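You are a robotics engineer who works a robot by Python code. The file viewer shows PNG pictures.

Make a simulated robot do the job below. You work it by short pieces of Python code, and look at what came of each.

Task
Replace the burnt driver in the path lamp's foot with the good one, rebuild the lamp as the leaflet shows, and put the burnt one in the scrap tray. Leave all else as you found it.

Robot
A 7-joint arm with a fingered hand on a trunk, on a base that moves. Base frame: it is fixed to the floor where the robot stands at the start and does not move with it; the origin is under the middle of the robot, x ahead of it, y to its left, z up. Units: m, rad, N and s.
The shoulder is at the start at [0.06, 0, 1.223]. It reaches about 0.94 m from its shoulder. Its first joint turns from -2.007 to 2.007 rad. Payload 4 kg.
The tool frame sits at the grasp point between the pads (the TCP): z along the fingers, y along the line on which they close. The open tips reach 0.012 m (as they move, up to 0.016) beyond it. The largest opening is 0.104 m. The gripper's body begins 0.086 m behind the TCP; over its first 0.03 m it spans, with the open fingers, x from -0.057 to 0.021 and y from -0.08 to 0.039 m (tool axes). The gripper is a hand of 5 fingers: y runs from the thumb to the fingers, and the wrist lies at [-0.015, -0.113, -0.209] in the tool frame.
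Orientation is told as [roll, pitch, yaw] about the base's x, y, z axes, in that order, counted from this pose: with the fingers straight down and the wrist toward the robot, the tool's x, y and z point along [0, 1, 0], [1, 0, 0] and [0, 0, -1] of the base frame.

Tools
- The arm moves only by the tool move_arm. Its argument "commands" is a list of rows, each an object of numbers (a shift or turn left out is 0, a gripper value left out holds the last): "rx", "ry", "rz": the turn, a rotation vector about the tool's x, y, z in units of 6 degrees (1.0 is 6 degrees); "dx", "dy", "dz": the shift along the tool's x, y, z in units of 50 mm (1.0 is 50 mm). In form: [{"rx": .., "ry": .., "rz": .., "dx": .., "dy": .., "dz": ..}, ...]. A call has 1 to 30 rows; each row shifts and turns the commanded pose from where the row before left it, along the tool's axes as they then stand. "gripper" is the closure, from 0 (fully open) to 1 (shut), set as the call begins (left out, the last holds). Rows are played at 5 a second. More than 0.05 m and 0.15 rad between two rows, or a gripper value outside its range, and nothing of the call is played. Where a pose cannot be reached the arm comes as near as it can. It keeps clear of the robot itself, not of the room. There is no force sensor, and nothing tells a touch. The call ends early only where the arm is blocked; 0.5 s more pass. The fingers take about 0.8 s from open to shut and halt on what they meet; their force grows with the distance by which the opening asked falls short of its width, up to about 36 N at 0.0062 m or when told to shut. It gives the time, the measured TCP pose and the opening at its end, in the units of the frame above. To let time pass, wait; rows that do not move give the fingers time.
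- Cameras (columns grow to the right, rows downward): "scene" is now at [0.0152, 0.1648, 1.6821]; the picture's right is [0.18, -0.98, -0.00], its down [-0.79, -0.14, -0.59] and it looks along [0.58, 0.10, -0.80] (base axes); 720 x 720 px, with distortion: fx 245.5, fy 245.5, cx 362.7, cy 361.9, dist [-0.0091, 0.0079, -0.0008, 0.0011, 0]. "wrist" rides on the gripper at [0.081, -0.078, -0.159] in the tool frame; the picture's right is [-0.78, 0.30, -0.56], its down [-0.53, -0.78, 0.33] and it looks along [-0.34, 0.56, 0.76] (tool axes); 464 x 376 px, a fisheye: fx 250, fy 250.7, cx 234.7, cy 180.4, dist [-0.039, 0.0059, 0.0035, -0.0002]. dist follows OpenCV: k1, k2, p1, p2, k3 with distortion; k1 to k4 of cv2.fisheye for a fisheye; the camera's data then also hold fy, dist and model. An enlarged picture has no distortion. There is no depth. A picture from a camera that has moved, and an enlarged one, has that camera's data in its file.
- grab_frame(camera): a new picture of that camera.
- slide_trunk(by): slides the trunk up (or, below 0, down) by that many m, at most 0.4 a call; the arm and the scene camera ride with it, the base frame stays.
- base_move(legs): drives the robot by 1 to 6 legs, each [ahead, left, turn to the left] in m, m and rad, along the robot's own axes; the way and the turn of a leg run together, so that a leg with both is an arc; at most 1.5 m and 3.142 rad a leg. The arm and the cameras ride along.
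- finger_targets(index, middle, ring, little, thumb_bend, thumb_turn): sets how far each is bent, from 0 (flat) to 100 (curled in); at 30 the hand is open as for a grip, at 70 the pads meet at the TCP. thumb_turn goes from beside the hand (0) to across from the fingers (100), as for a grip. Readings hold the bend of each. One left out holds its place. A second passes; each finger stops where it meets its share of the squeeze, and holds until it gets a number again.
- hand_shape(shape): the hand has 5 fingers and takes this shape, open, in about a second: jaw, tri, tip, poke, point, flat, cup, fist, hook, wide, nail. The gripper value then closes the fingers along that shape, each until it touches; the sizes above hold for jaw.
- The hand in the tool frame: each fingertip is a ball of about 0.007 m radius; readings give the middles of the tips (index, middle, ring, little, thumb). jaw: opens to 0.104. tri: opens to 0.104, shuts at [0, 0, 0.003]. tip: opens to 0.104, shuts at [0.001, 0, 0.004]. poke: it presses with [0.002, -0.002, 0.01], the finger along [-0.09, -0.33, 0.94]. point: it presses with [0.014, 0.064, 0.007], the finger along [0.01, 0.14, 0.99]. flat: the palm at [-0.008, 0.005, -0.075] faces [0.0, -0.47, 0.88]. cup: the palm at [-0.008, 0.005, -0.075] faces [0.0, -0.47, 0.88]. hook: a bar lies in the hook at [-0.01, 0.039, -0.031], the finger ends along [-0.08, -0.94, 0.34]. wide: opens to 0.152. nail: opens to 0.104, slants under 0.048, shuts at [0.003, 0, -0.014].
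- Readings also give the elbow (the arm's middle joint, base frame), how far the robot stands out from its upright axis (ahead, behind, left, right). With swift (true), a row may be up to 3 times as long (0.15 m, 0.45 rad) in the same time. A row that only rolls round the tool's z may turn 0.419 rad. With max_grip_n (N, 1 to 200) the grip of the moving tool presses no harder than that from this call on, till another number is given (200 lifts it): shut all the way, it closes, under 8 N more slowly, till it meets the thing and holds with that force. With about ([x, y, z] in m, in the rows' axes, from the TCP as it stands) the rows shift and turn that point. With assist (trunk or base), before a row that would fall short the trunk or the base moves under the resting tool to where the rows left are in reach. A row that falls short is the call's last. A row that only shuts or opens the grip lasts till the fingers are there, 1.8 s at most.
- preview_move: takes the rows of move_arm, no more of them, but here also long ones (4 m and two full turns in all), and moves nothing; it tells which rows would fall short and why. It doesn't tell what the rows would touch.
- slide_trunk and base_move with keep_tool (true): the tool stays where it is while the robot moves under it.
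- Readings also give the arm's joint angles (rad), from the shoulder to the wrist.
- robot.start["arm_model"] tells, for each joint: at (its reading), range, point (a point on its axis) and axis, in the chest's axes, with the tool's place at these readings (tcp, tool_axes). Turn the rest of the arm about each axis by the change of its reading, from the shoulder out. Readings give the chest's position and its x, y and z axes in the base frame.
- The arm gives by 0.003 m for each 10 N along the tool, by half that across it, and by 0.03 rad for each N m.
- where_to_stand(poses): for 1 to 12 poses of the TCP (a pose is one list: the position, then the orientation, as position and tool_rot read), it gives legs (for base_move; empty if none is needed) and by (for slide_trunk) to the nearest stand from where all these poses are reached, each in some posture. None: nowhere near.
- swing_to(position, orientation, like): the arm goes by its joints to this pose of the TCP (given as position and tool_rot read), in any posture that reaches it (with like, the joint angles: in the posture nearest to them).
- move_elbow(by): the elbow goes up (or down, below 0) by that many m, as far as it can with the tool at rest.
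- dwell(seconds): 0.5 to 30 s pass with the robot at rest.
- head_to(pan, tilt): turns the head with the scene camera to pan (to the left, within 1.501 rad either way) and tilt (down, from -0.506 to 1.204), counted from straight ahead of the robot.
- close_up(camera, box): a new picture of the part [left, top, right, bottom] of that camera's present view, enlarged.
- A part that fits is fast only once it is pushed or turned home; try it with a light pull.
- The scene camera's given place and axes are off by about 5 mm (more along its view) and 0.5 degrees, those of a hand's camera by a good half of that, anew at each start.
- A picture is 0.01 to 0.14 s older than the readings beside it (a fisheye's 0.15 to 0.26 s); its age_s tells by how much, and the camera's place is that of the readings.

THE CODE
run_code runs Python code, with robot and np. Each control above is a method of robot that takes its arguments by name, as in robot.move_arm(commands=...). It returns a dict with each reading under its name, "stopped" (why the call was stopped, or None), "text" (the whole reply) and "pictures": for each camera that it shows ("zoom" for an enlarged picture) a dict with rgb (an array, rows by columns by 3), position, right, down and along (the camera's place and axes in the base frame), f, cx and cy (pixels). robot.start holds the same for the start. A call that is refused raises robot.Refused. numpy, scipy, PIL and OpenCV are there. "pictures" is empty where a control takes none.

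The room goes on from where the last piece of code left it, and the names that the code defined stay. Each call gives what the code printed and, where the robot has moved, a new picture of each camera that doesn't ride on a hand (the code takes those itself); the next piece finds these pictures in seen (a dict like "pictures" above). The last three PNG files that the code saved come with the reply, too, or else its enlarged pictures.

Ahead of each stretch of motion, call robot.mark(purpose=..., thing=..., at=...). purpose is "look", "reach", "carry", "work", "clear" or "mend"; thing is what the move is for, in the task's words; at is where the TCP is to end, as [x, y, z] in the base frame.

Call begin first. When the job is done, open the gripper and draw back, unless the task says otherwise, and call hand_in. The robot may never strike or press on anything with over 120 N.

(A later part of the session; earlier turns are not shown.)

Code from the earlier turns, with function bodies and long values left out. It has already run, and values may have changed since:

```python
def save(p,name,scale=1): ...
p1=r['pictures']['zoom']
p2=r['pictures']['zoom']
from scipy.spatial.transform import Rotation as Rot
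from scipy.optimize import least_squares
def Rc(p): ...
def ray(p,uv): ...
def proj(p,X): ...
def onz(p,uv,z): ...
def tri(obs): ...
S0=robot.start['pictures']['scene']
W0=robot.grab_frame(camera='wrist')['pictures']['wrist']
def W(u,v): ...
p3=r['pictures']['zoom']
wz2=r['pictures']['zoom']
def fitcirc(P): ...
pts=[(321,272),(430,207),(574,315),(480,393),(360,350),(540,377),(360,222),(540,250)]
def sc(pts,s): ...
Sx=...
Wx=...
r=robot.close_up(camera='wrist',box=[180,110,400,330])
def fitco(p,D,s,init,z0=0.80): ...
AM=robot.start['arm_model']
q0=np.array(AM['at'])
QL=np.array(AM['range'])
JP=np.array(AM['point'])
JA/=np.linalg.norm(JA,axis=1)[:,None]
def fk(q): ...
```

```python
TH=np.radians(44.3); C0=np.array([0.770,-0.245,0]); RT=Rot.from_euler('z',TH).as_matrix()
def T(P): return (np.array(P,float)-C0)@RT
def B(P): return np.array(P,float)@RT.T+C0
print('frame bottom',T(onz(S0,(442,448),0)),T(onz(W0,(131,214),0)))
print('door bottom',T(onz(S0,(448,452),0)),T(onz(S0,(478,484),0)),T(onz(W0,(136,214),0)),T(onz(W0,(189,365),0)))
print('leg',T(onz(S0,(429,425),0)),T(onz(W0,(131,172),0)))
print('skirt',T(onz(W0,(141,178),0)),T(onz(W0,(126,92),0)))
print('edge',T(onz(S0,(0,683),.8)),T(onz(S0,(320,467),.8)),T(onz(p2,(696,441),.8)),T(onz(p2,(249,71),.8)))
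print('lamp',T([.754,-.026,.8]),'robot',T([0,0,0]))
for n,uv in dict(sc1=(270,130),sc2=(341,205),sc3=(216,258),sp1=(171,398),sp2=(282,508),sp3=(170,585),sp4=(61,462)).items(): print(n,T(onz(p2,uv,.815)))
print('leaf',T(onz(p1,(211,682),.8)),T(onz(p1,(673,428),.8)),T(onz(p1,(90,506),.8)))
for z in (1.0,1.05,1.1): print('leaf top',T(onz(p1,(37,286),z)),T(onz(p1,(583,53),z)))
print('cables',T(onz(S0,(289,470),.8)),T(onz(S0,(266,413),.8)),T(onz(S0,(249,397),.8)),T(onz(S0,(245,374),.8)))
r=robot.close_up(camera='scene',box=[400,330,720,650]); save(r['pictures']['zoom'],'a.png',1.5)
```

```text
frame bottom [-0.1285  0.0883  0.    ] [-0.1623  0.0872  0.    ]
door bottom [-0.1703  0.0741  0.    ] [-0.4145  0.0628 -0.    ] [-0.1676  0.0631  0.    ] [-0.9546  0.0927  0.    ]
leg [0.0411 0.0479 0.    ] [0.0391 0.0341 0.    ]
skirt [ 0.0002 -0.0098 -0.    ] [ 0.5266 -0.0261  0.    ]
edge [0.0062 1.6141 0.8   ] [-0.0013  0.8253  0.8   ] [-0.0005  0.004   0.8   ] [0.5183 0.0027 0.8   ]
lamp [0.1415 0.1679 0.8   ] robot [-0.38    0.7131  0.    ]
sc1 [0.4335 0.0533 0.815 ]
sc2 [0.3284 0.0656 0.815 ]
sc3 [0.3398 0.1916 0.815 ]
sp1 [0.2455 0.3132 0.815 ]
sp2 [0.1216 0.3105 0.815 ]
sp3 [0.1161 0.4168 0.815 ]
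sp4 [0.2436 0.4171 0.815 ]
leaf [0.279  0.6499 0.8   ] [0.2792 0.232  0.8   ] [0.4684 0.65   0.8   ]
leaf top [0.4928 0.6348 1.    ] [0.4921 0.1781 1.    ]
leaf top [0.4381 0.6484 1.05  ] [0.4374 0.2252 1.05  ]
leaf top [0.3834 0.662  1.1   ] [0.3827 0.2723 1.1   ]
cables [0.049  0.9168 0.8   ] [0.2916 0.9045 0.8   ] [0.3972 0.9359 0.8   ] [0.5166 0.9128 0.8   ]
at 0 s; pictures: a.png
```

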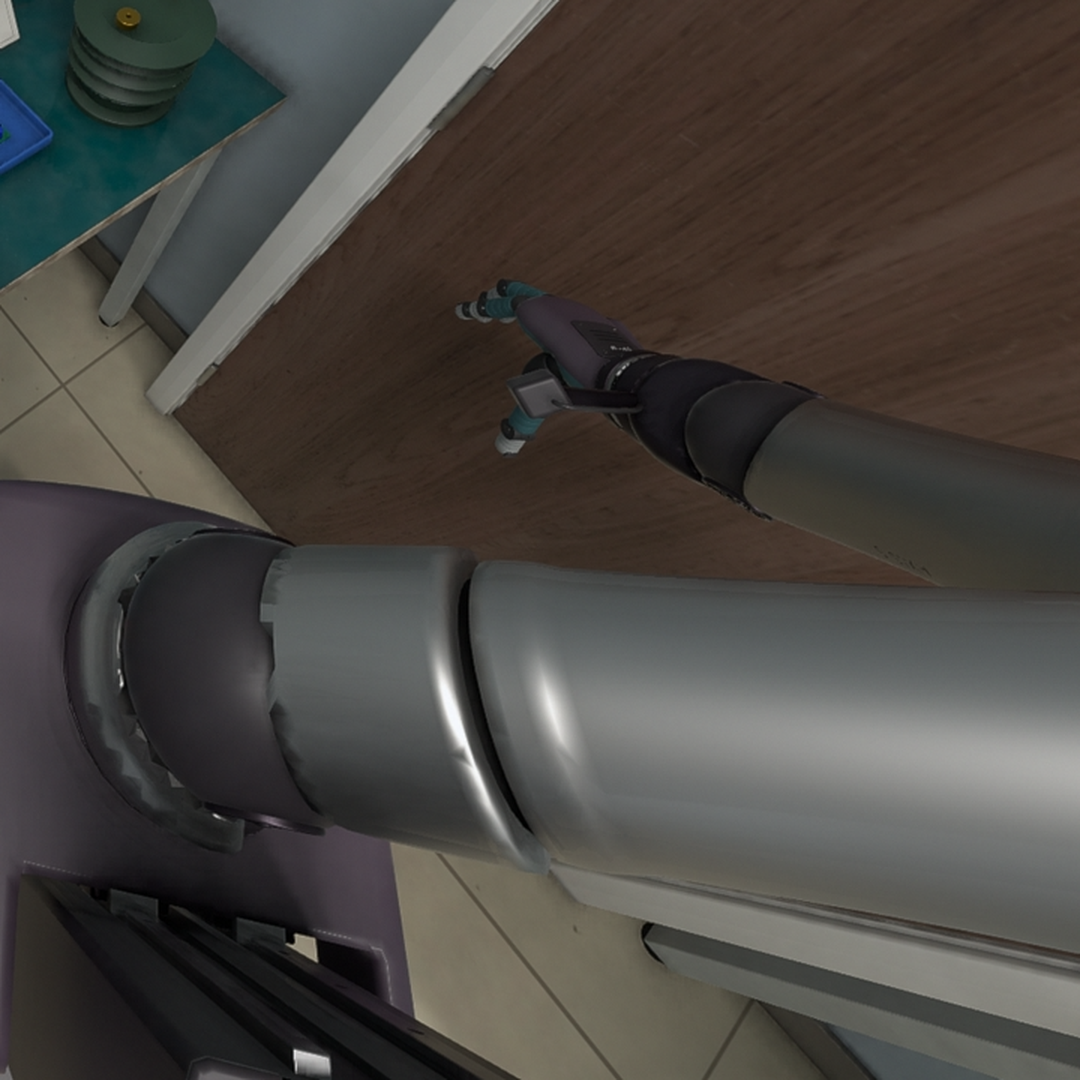

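```python
R0=np.array([[0,1,0],[1,0,0],[0,0,-1.]]).T
def Rtool(rpy): return Rot.from_euler('xyz',rpy).as_matrix()@R0
st=robot.start
def pose(s): return np.array(s['position'],float),Rtool(s['tool_rot'])
ps=robot.close_up(camera='scene',box=[520,395,610,485])['pictures']['zoom']
pw=robot.close_up(camera='wrist',box=[180,110,400,330])['pictures']['zoom']
P,R=pose(st)
def toolplane(p,uv,x,P,R):
    o=R.T@(p['position']-P);d=R.T@ray(p,uv);return o+d*(x-o[0])/d[0]
for n,a,b,x in [('iMCP',(372,292),(455,178),.008),('iPIP',(232,312),(305,205),.016),('iDIP',(178,316),(258,220),.014),('itip',(160,322),(248,250),.0055),('tIP',(320,743),(130,675),.011),('ttip',(318,795),(105,720),0),('tMCP',(400,660),(285,615),0),('tCMC',(480,510),(500,470),0)]:
    X,e=tri([(ps,sc(a,1.5)),(pw,sc(b,2.2))]);print(n,R.T@(X-P),np.round(e,4),toolplane(pw,sc(b,2.2),x,P,R),toolplane(ps,sc(a,1.5),x,P,R))
for t in st['fingertips']:
    X=P+R@np.array(t);print(proj(ps,X)*1.5,proj(pw,X)*2.2)
```

```text
iMCP [ 0.0128  0.0338 -0.0759] [0.0041 0.0041] [ 0.008   0.0353 -0.0764] [ 0.008   0.0409 -0.0624]
iPIP [ 0.0147  0.05   -0.03  ] [0.004 0.004] [ 0.016   0.043  -0.0403] [ 0.016   0.0505 -0.0249]
iDIP [ 0.012   0.0607 -0.0044] [0.0035 0.0035] [ 0.014   0.0534 -0.016 ] [ 0.014   0.0598 -0.0016]
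itip [-0.0011  0.0734  0.0232] [0.0036 0.0036] [0.0055 0.0587 0.0017] [0.0055 0.0684 0.0191]
tIP [ 0.0065 -0.049  -0.0082] [0.004 0.004] [ 0.011  -0.0537 -0.0243] [ 0.011  -0.0477 -0.0091]
ttip [ 0.0023 -0.0564  0.0035] [0.0037 0.0037] [ 0.     -0.0584  0.001 ] [ 0.     -0.0516  0.0128]
tMCP [ 0.0318 -0.0535 -0.0821] [0.0057 0.0057] [ 0.     -0.0399 -0.0474] [ 0.     -0.0321 -0.0267]
tCMC [ 0.0339 -0.0389 -0.1148] [0.0051 0.0051] [ 0.     -0.0216 -0.0873] [ 0.     -0.0105 -0.0646]
[204.1207 331.8289] [245.1499 250.9225]
[270.2307 343.6888] [288.3448 284.7261]
[353.5544 349.9472] [343.5789 313.2675]
[467.2515 337.8108] [429.6507 326.3918]
[356.3478 812.7937] [103.627  720.8162]
at 0 s; pictures: 015_zoom.png, 016_zoom.png
```

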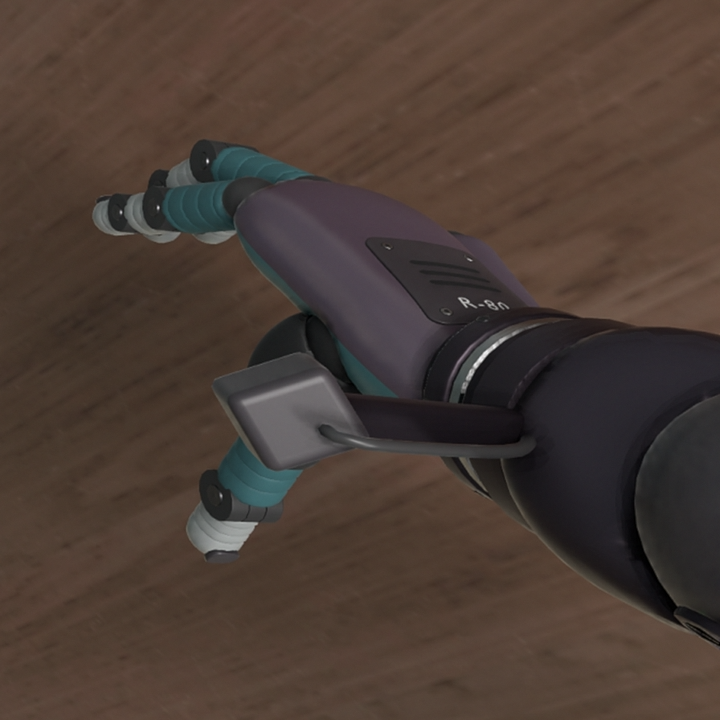

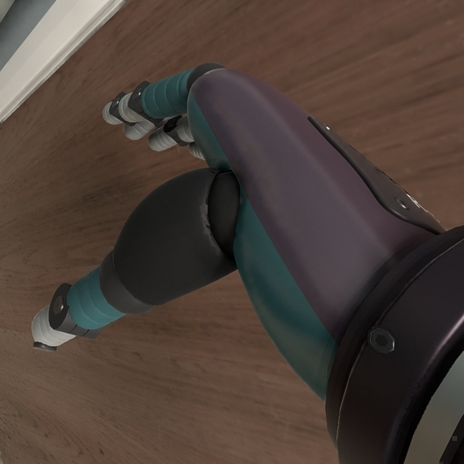

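```python
print('chest front',onz(S0,(372,476),1.12),onz(S0,(420,473),1.12),onz(S0,(470,485),1.12))
def Rz(d): return Rot.from_euler('z',d,degrees=True).as_matrix()
def Rdown(h,pitch=0): # table frame; h heading of tool y; pitch>0 tips the fingers forward
    return Rz(h)@Rot.from_euler('y',-pitch,degrees=True).as_matrix()@R0
def Rup(h,up=0): # palm up, tool z at heading h and 'up' degrees above level
    M=np.array([[0,-1,0],[0,0,-1],[1,0,0.]]).T
    return Rz(h)@Rot.from_euler('y',-up,degrees=True).as_matrix()@M
def ik(p,R,seed,w=0.01):
    def res(q):
        t,Rq,_=fk(q);return np.r_[(t-p)*10,Rot.from_matrix(Rq@R.T).as_rotvec(),w*(q-seed)]
    s=least_squares(res,np.clip(seed,QL[:,0]+1e-3,QL[:,1]-1e-3),bounds=(QL[:,0],QL[:,1]));return s.x,np.linalg.norm(s.fun[:6])
def tochest(stand,pT,RTl,zc=1.2227):
    Rs=Rz(stand[2]);return Rs.T@(np.array(pT)-np.array([stand[0],stand[1],zc])),Rs.T@RTl
def rpy(R): return Rot.from_matrix(R@R0.T).as_euler('xyz')
def test(stand,name,pT,RTl,seeds):
    p,R=tochest(stand,pT,RTl)
    for sd in seeds:
        q,e=ik(p,R,np.array(sd,float));el=Rz(stand[2])@fk(q)[2][3]+[stand[0],stand[1],1.2227]
        print(name,np.round(q,2),round(e,3),'elbow',np.round(el,2))
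    w=robot.where_to_stand(poses=[list(p+[0,0,1.2227])+list(rpy(R))]);print('   ',w['text'].replace('\n',' | ')[:200])
for stand in [(-0.52,0.52,-20)]:
    sd=[[.5,1,0,1.3,0,.5,-1.57],[.5,1,0,1.3,0,-.8,1.57]]
    test(stand,'lamp down',(.145,.165,.96),Rdown(-30),sd[:1])
    test(stand,'driver down',(.145,.165,.82),Rdown(7),sd[:1])
    test(stand,'roof',(.075,.2,.97),Rup(-28,25),sd[1:])
    test(stand,'plate',(.09,.19,.87),Rup(-28,0),sd[1:])
    test(stand,'roof park',(-.03,.75,.835),Rup(25,25),sd[1:])
    test(stand,'plate park',(-.02,.36,.825),Rup(-5,0),sd[1:])
    test(stand,'scrap',(.385,.125,.82),Rdown(-25,30),sd[:1])
```

```text
chest front [0.1303 0.1658 1.12  ] [0.1541 0.0659 1.12  ] [ 0.1488 -0.0373  1.12  ]
lamp down [ 0.05  1.09 -0.23  1.17  0.58  0.28 -0.43] 0.0 elbow [-0.18  0.38  1.38]
    legs: [[0.075, 0.0, 0.0]] | by: 0.0
driver down [ 0.41  1.51  0.34  0.79  0.38  0.48 -1.24] 0.0 elbow [-0.21  0.26  1.25]
    legs: [[0.075, -0.075, 0.0]] | by: 0.0
roof [ 0.69  1.44  0.62  1.75 -0.25 -1.16  2.53] 0.0 elbow [-0.29  0.2   1.27]
    legs: [] | by: 0.0
plate [ 0.65  1.46  0.64  1.6   0.14 -0.71  2.29] 0.0 elbow [-0.28  0.21  1.26]
code10:27: UserWarning: Gimbal lock detected. Setting third angle to zero since it is not possible to uniquely determine all angles.
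  test(stand,'plate',(.09,.19,.87),Rup(-28,0),sd[1:])
    legs: [] | by: 0.0
roof park [-0.07  2.    0.67  1.71 -0.63 -1.38  2.26] 0.0 elbow [-0.16  0.41  1.08]
    legs: [] | by: 0.0
plate park [ 0.77  1.61  0.54  1.98 -0.37 -0.91  2.26] 0.0 elbow [-0.31  0.19  1.21]
code10:29: UserWarning: Gimbal lock detected. Setting third angle to zero since it is not possible to uniquely determine all angles.
  test(stand,'plate park',(-.02,.36,.825),Rup(-5,0),sd[1:])
    legs: [] | by: 0.0
scrap [ 0.08  1.95  0.32  0.03  0.13 -0.12 -0.44] 0.744 elbow [-0.17  0.37  1.09]
    legs: [[0.225, 0.0, 0.0]] | by: -0.1
at 0 s; pictures: scene
```

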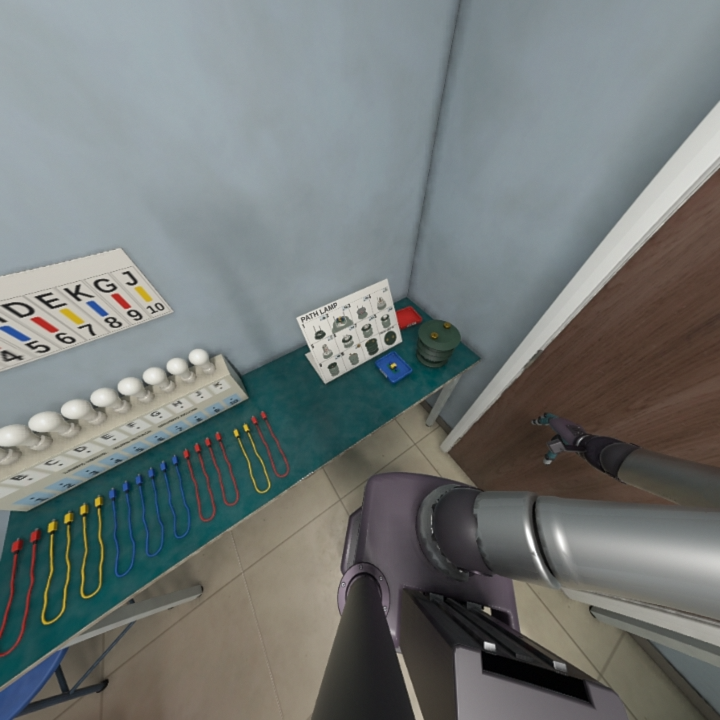

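```python
import warnings; warnings.filterwarnings('ignore')
for stand in [(-0.48,0.51,-20),(-0.45,0.50,-20)]:
    print(stand)
    test(stand,'lamp down',(.145,.125,.96),Rdown(-30),sd[:1])
    test(stand,'lamp down -90',(.145,.125,.96),Rdown(-80),sd[:1])
    test(stand,'lamp down +30',(.145,.125,.96),Rdown(30),sd[:1])
    test(stand,'driver down',(.145,.165,.82),Rdown(7),sd[:1])
    test(stand,'roof',(.075,.2,.97),Rup(-25,20),sd[1:])
    test(stand,'plate',(.09,.19,.87),Rup(-20,-3),sd[1:])
    test(stand,'roof park',(-.03,.76,.835),Rup(20,20),sd[1:])
    test(stand,'plate park',(-.02,.335,.825),Rup(-10,-3),sd[1:])
    test(stand,'louvre park',(.15,.72,.825),Rdown(20),sd[:1])
```

```text
(-0.48, 0.51, -20)
lamp down [ 0.18  1.04 -0.13  1.26  0.61  0.24 -0.59] 0.0 elbow [-0.16  0.34  1.4 ]
    legs: [] | by: 0.0
lamp down -90 [-0.33  1.3  -0.89  1.11  0.46  0.62  0.84] 0.0 elbow [-0.09  0.48  1.32]
    legs: [[0.075, 0.0, 0.0]] | by: 0.0
lamp down +30 [ 0.52  1.29  0.37  0.77  0.34  0.95 -1.5 ] 0.0 elbow [-0.21  0.23  1.32]
    legs: [[0.075, -0.075, 0.0]] | by: 0.0
driver down [ 0.51  1.42  0.41  1.02  0.38  0.36 -1.34] 0.0 elbow [-0.2   0.23  1.27]
    legs: [[0.075, 0.0, 0.0]] | by: 0.0
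roof [ 0.8   1.38  0.63  1.91 -0.29 -1.1   2.49] 0.0 elbow [-0.28  0.18  1.29]
    legs: [] | by: 0.0
plate [ 0.81  1.43  0.66  1.73  0.   -0.61  2.22] 0.0 elbow [-0.28  0.17  1.27]
    legs: [] | by: 0.0
roof park [-0.15  2.06  0.74  1.78 -0.47 -1.52  2.15] 0.0 elbow [-0.12  0.43  1.06]
    legs: [] | by: 0.0
plate park [ 0.82  1.59  0.5   2.07 -0.31 -0.98  2.26] 0.0 elbow [-0.29  0.17  1.22]
    legs: [] | by: 0.0
louvre park [-0.51  1.26  0.29  1.39  0.84 -0.22 -1.07] 0.0 elbow [-0.09  0.54  1.33]
    legs: [] | by: 0.0
(-0.45, 0.5, -20)
lamp down [ 0.24  0.97 -0.06  1.4   0.67  0.16 -0.71] 0.0 elbow [-0.15  0.32  1.42]
    legs: [] | by: 0.0
lamp down -90 [-0.39  1.27 -0.93  1.27  0.56  0.54  0.74] 0.001 elbow [-0.06  0.5   1.33]
    legs: [] | by: 0.0
lamp down +30 [ 0.59  1.21  0.39  0.97  0.35  0.87 -1.55] 0.0 elbow [-0.2   0.22  1.35]
    legs: [[0.075, 0.0, 0.0]] | by: 0.0
driver down [ 0.59  1.38  0.46  1.18  0.36  0.27 -1.39] 0.0 elbow [-0.19  0.2   1.29]
    legs: [] | by: -0.1
roof [ 0.84  1.38  0.6   2.   -0.33 -1.16  2.49] 0.0 elbow [-0.27  0.16  1.29]
    legs: [] | by: 0.0
plate [ 0.85  1.42  0.65  1.82 -0.05 -0.67  2.25] 0.0 elbow [-0.27  0.16  1.28]
    legs: [] | by: 0.0
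roof park [-0.18  2.12  0.76  1.8  -0.49 -1.58  2.11] 0.0 elbow [-0.1   0.43  1.04]
    legs: [] | by: 0.0
plate park [ 0.85  1.61  0.45  2.13 -0.37 -1.05  2.26] 0.0 elbow [-0.27  0.15  1.21]
    legs: [] | by: 0.0
louvre park [-0.46  1.26  0.4   1.48  0.79 -0.33 -1.08] 0.0 elbow [-0.06  0.52  1.33]
    legs: [] | by: 0.0
at 0 s; pictures: scene
```

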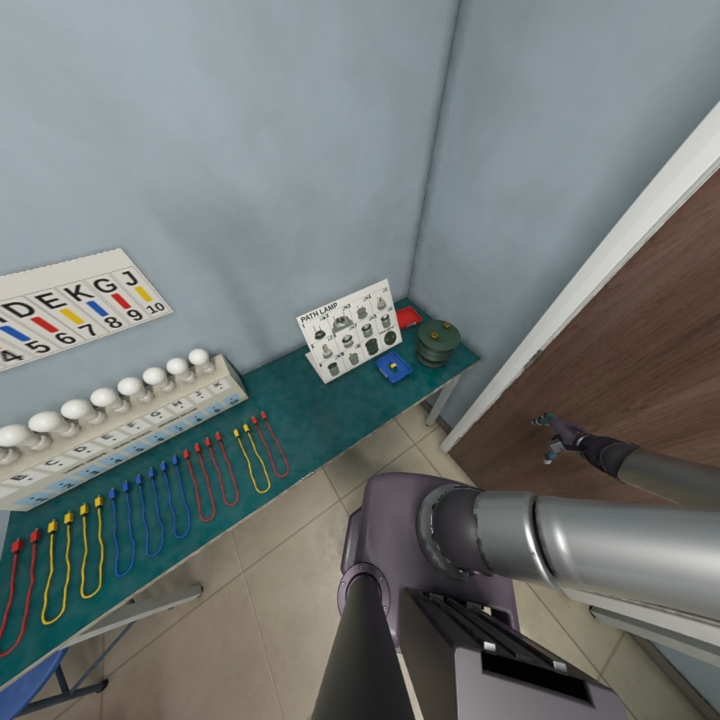

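```python
print(T(onz(S0,(592,608),0)),T(onz(S0,(719,680),0)),T(onz(S0,(565,590),0)))
from scipy.spatial.transform import Slerp
import time
class St: pass
G=St(); G.s=robot.start; G.p,G.R=T(robot.start['position']),RT.T@Rtool(robot.start['tool_rot']); G.R=Rdown(-44.3)
def meas(s=None):
    s=s or G.s; return T(s['position']),RT.T@Rtool(s['tool_rot'])
def rep(s,tag=''):
    G.s=s;p,R=meas(s)
    print(tag,'t',s['time_s'],'stop',s['stopped'],'pos',p,'err mm',np.round((p-G.p)*1e3,1),'rot',np.round(Rot.from_matrix(R@G.R.T).as_rotvec(degrees=True),2),'open',s['opening'],'q',np.round(s['joint angles'],2),'elb',np.round(T(s['elbow']),2))
def mkrows(poses,p,R):
    rows=[]
    for p1,R1 in poses:
        d=R.T@(p1-p)/0.05; r=Rot.from_matrix(R.T@R1).as_rotvec(degrees=True)/6
        rows.append(dict(dx=float(d[0]),dy=float(d[1]),dz=float(d[2]),rx=float(r[0]),ry=float(r[1]),rz=float(r[2])));p,R=p1,R1
    return rows
def path(wps,v=0.04,w=0.12,blend=0.03,p=None,R=None,ramp=True):
    # wps: (pos,R[,v]) ; returns poses, one a row, corners rounded
    p=G.p if p is None else p;R=G.R if R is None else R
    Ps=[np.array(p)];Rs=[R];ts=[0]
    for wp in wps:
        p1=np.array(wp[0],float);R1=Rs[-1] if len(wp)<2 or wp[1] is None else wp[1];vv=wp[2] if len(wp)>2 else v
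        dt=max(np.linalg.norm(p1-Ps[-1])/vv,Rot.from_matrix(Rs[-1].T@R1).magnitude()/w,1e-3)
        Ps.append(p1);Rs.append(R1);ts.append(ts[-1]+dt)
    ts=np.array(ts);Ps=np.array(Ps);sl=Slerp(ts,Rot.from_matrix(Rs));Tt=ts[-1]
    a=1.0 if (ramp and Tt>2) else 0
    n=int(np.ceil(Tt+a-1e-6));n=max(n,1)
    wts=np.ones(n)
    if a and n>2: wts[0]=wts[-1]=0.5
    tt=np.minimum(np.cumsum(wts)/wts.sum()*Tt,Tt)
    return [(np.array([np.interp(t,ts,Ps[:,k]) for k in range(3)]),sl(t).as_matrix()) for t in tt]
def play(poses,tag='',**kw):
    s=None
    for i in range(0,len(poses),30):
        ch=poses[i:i+30];rows=mkrows(ch,G.p,G.R)
        if i==0 and 'gripper' in kw: rows[0]['gripper']=kw['gripper']
        s=robot.move_arm(commands=rows,**{k:v for k,v in kw.items() if k!='gripper'});G.p,G.R=ch[-1];rep(s,tag)
        if s['stopped']: print(s['text']);break
    return s
def go(wps,tag='',v=0.04,w=0.12,**kw): return play(path(wps,v,w),tag,**kw)
def prev(poses):
    r=robot.preview_move(commands=mkrows(poses,G.p,G.R));print(r['text'])
def mark(purpose,thing,p): robot.mark(purpose=purpose,thing=thing,at=[float(x) for x in B(p)])
stand=(-0.44,0.53,-22)
hov=np.array([0.07,0.25,1.07]);Rh=Rdown(-28)
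pc,Rch=tochest(stand,hov,Rh,0); print(pc, T(pc))
prev(path([(T(pc),RT.T@Rch)]))
print(B([stand[0],stand[1],0]),np.radians(44.3+stand[2]))
```

```text
[-1.084   0.0416  0.    ] [-1.4518 -0.1759  0.    ] [-0.9802  0.0872  0.    ]
[ 0.5778 -0.0686  1.07  ] [-0.0144  0.2605  1.07  ]
every row is in reach
fingertips at the last pose, as now bent (base frame): [[0.636, -0.069, 1.067], [0.635, -0.086, 1.066], [0.634, -0.103, 1.07], [0.63, -0.117, 1.089], [0.519, -0.062, 1.068]]
[ 0.0849 -0.173   0.    ] 0.3892084231947354
at 0 s; pictures: scene
```

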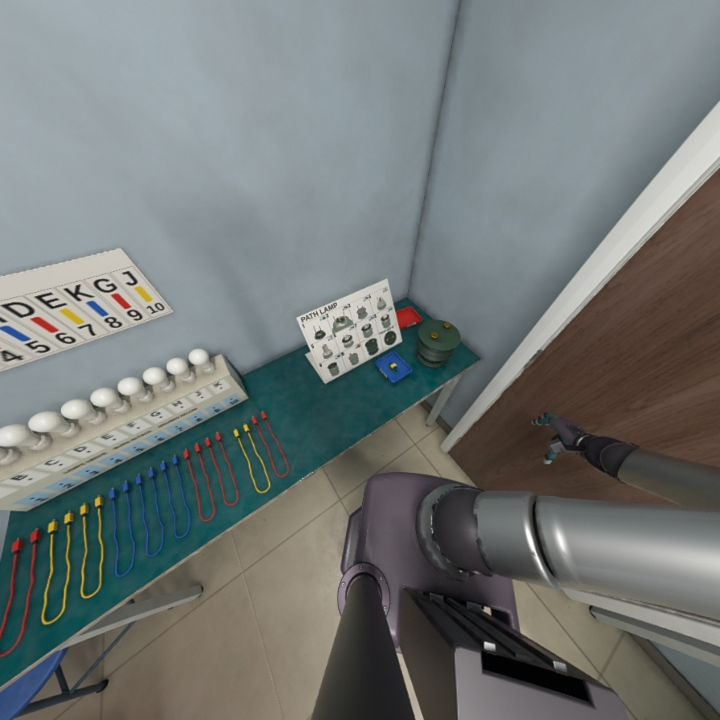

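```python
mark('reach','left nut of the path lamp',hov)
go([(T(pc),RT.T@Rch)],'front')
Wa=robot.close_up(camera='wrist',box=[100,40,340,280])['pictures']['zoom']; sa=G.s
th=0.3892;V=np.array([[np.sin(th),-(1-np.cos(th))],[1-np.cos(th),np.sin(th)]])/th
a,l=np.linalg.solve(V,[0.0849,-0.173])
s=robot.base_move(legs=[[float(a),float(l),th]]);print(s['text'])
G.p,G.R=meas(s);rep(s)
Wb=robot.grab_frame(camera='wrist')['pictures']['wrist'];save(Wb,'b.png',2);save(Wa,'a.png',2)
```

```text
front t 2.7 stop None pos [-0.0122  0.2606  1.0704] err mm [2.2 0.  0.4] rot [-0.12  0.05  0.04] open 0.1037 q [ 0.01  0.5  -0.21  1.88  0.83  0.18 -0.83] elb [-0.22  0.55  1.53]
time_s: 4.7
position: [0.6451, -0.0186, 1.07]
tool_rot: [-0.001, -0.002, 0.287]
opening: 0.1037
shape: jaw
bend: [30.0, 30.0, 30.0, 30.0, 30.0, 97.0]
fingertips: [[0.0053, 0.059, 0.0032], [-0.0113, 0.0593, 0.0045], [-0.0283, 0.0587, -0.0002], [-0.0433, 0.0568, -0.0189], [-0.0001, -0.0586, 0.0013]]
joint angles: [0.007, 0.503, -0.206, 1.878, 0.831, 0.175, -0.831]
elbow: [0.2965, -0.0903, 1.5305]
trunk travel left (down, up): [-0.803, 0.187]
robot x, y, heading: [0.0837, -0.1725, 0.392]
stands out: [0.655, 0.276, 0.276, 0.276]
chest position: [0.0849, -0.176, 1.2237]
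chest axes: [[0.9248, 0.3805, -0.0016], [-0.3805, 0.9248, -0.0003], [0.0013, 0.0009, 1.0]]
head pan, tilt: [0.176, 0.935]
 t 4.7 stop None pos [0.0687 0.2493 1.07  ] err mm [0. 0. 0.] rot [0. 0. 0.] open 0.1037 q [ 0.01  0.5  -0.21  1.88  0.83  0.18 -0.83] elb [-0.23  0.44  1.53]
at 5 s; pictures: scene, b.png, a.png
```

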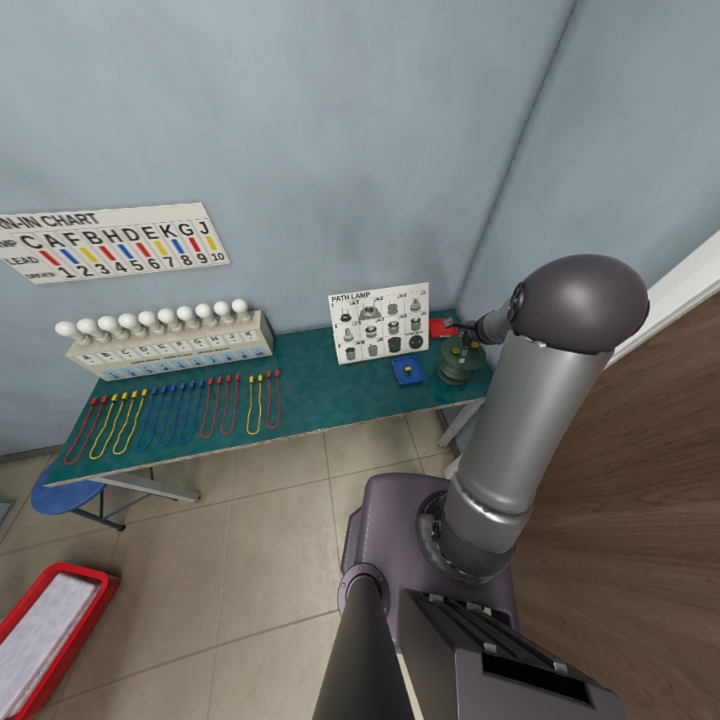

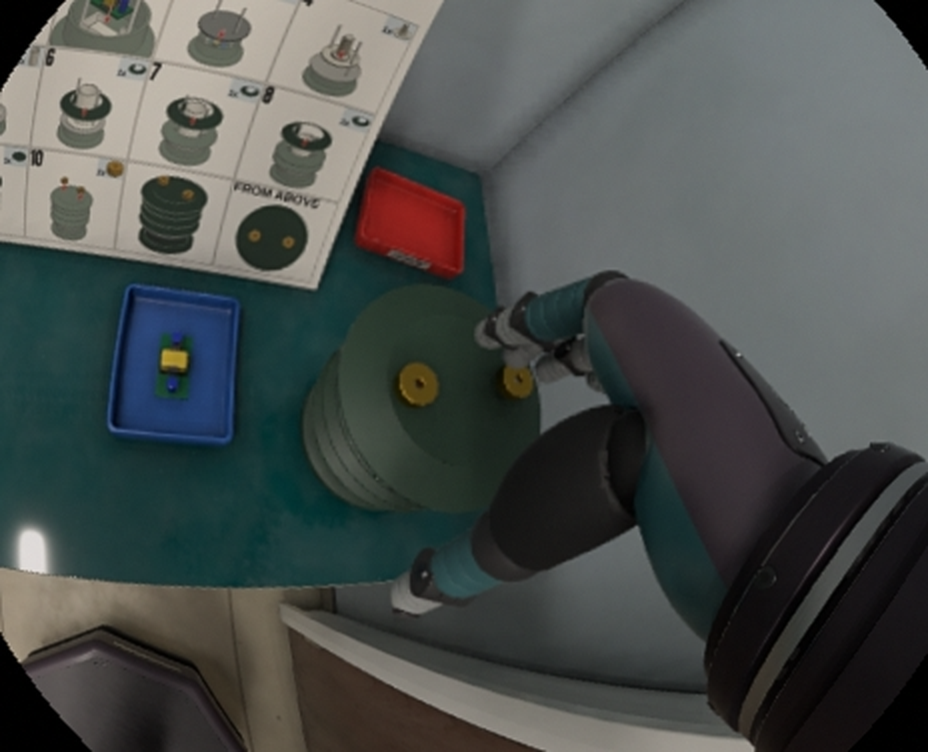

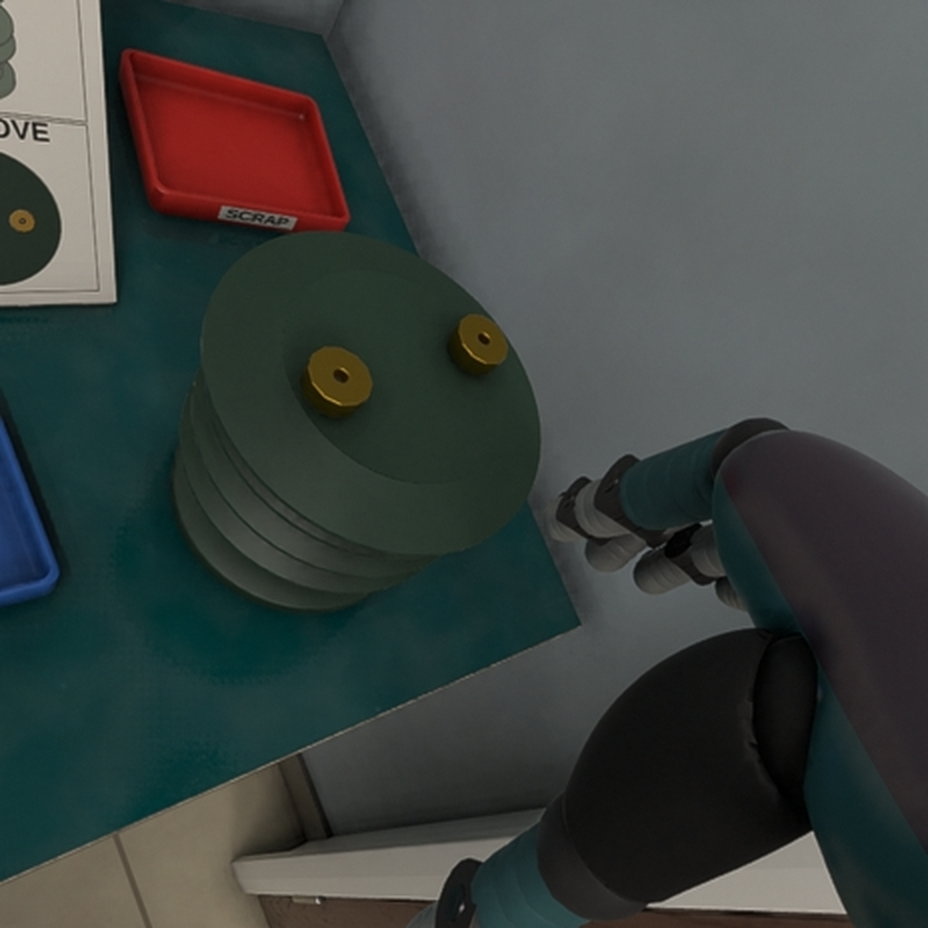

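```python
def tf(p):
    q=dict(p);q['position']=T(p['position'])
    for k in('right','down','along'):q[k]=RT.T@np.array(p[k])
    return q
def cu(cam,box):
    p=tf(robot.close_up(camera=cam,box=[int(round(b)) for b in box])['pictures']['zoom']);p['cam']=cam;p['s']=G.s;p['cmd']=(G.p.copy(),G.R.copy());return p
def gf(cam):
    p=tf(robot.grab_frame(camera=cam)['pictures'][cam]);p['cam']=cam;p['s']=G.s;p['cmd']=(G.p.copy(),G.R.copy());return p
def look(cam,X,half):
    f=gf(cam);u=proj(f,X);H,Wd=f['rgb'].shape[:2]
    x0=min(max(u[0]-half,0),Wd-2*half);y0=min(max(u[1]-half,0),H-2*half)
    return cu(cam,[x0,y0,x0+2*half,y0+2*half])
save(cu('wrist',[20,0,100,80]),'a.png',2.2)
save(cu('wrist',[70,20,180,130]),'b.png',2.2)
wn=cu('wrist',[190,150,276,236]);save(wn,'c.png',2.2)
```

```text
at 5 s; pictures: a.png, b.png, c.png
```

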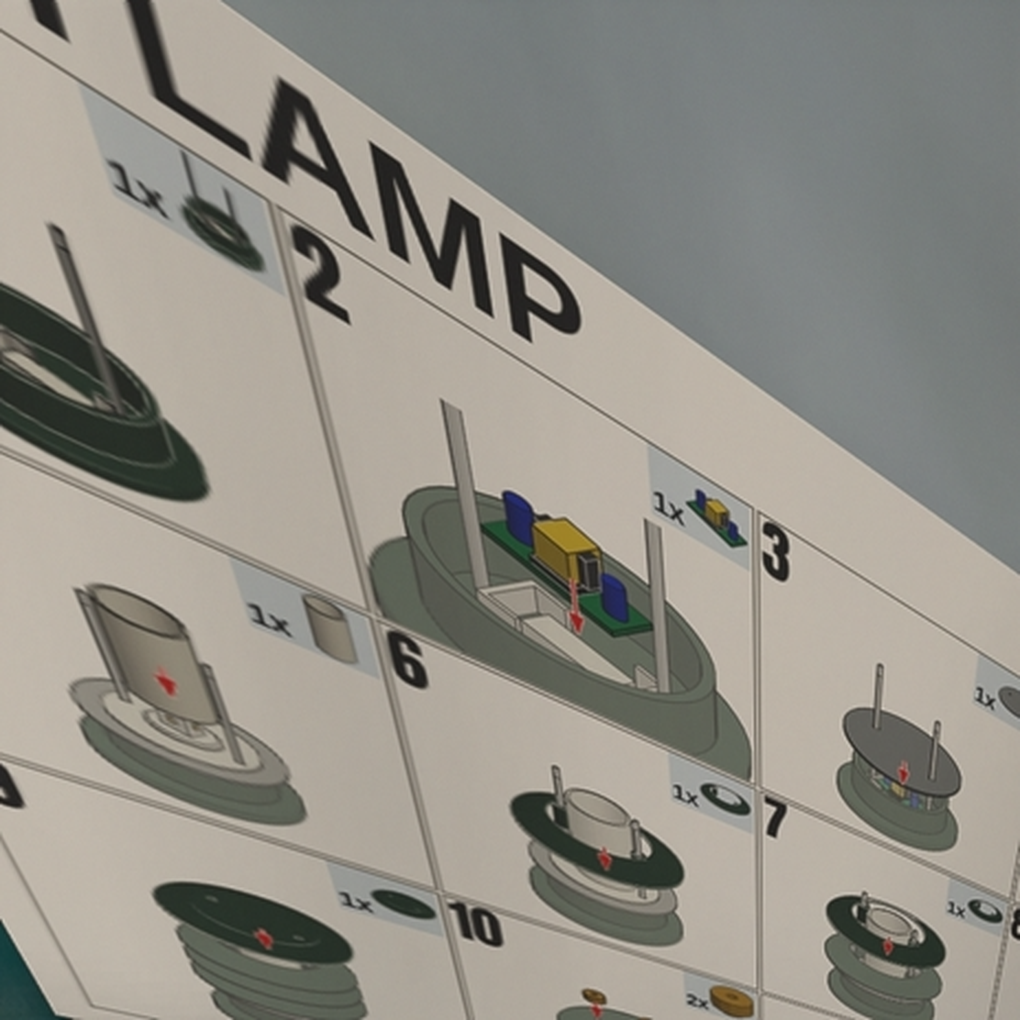

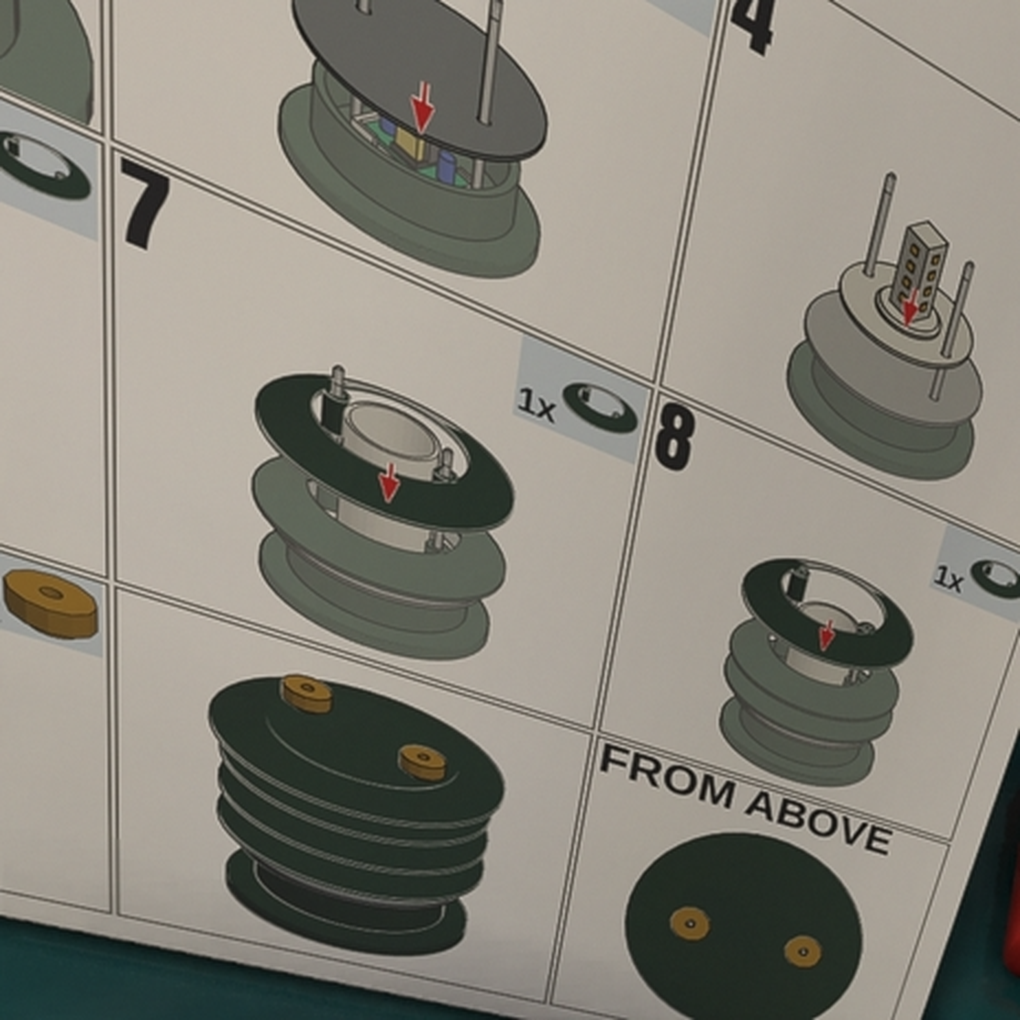

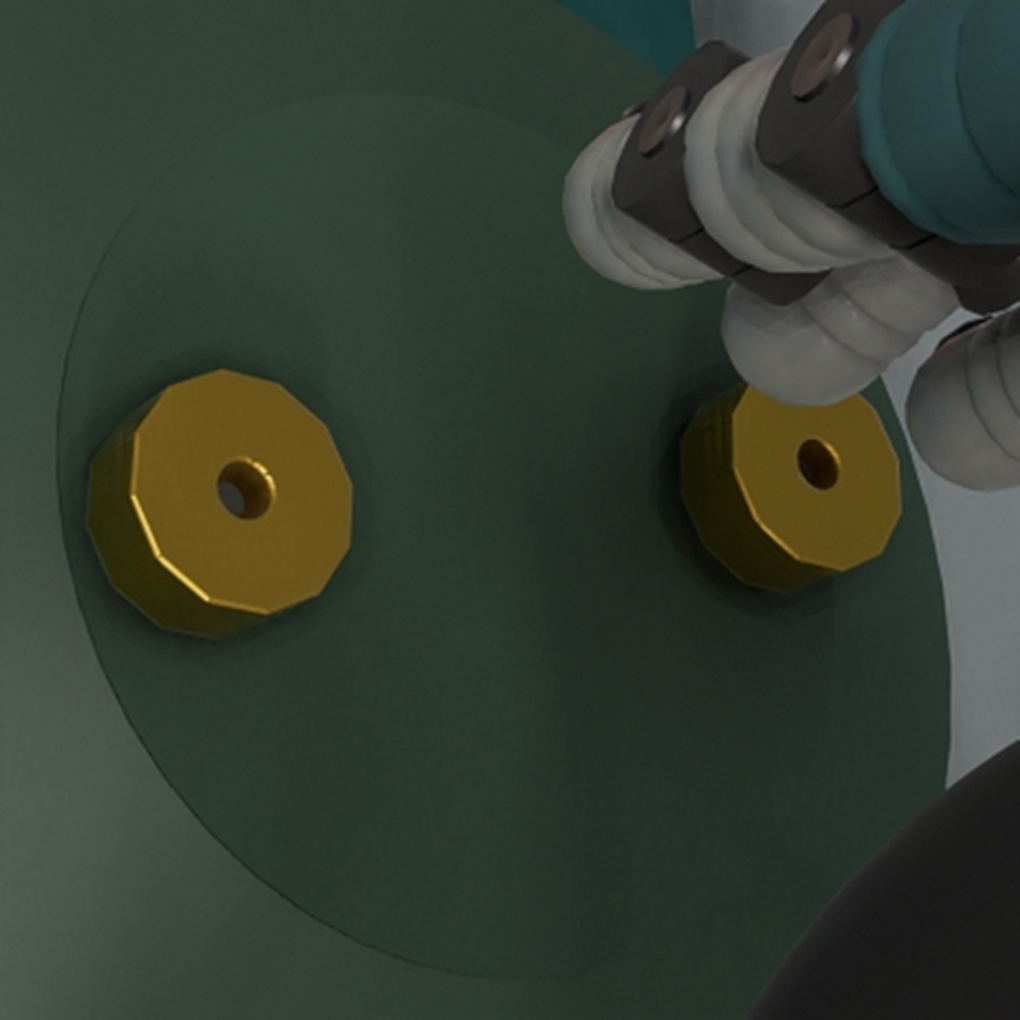

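```python
w2=cu('wrist',[50,120,170,240]);save(w2,'a.png',2.2)
s2=cu('scene',[385,300,505,420]);save(s2,'b.png',1.5)
w2t=cu('wrist',[180,265,240,325]);save(w2t,'c.png',2.2)
```

```text
at 5 s; pictures: a.png, b.png, c.png
```

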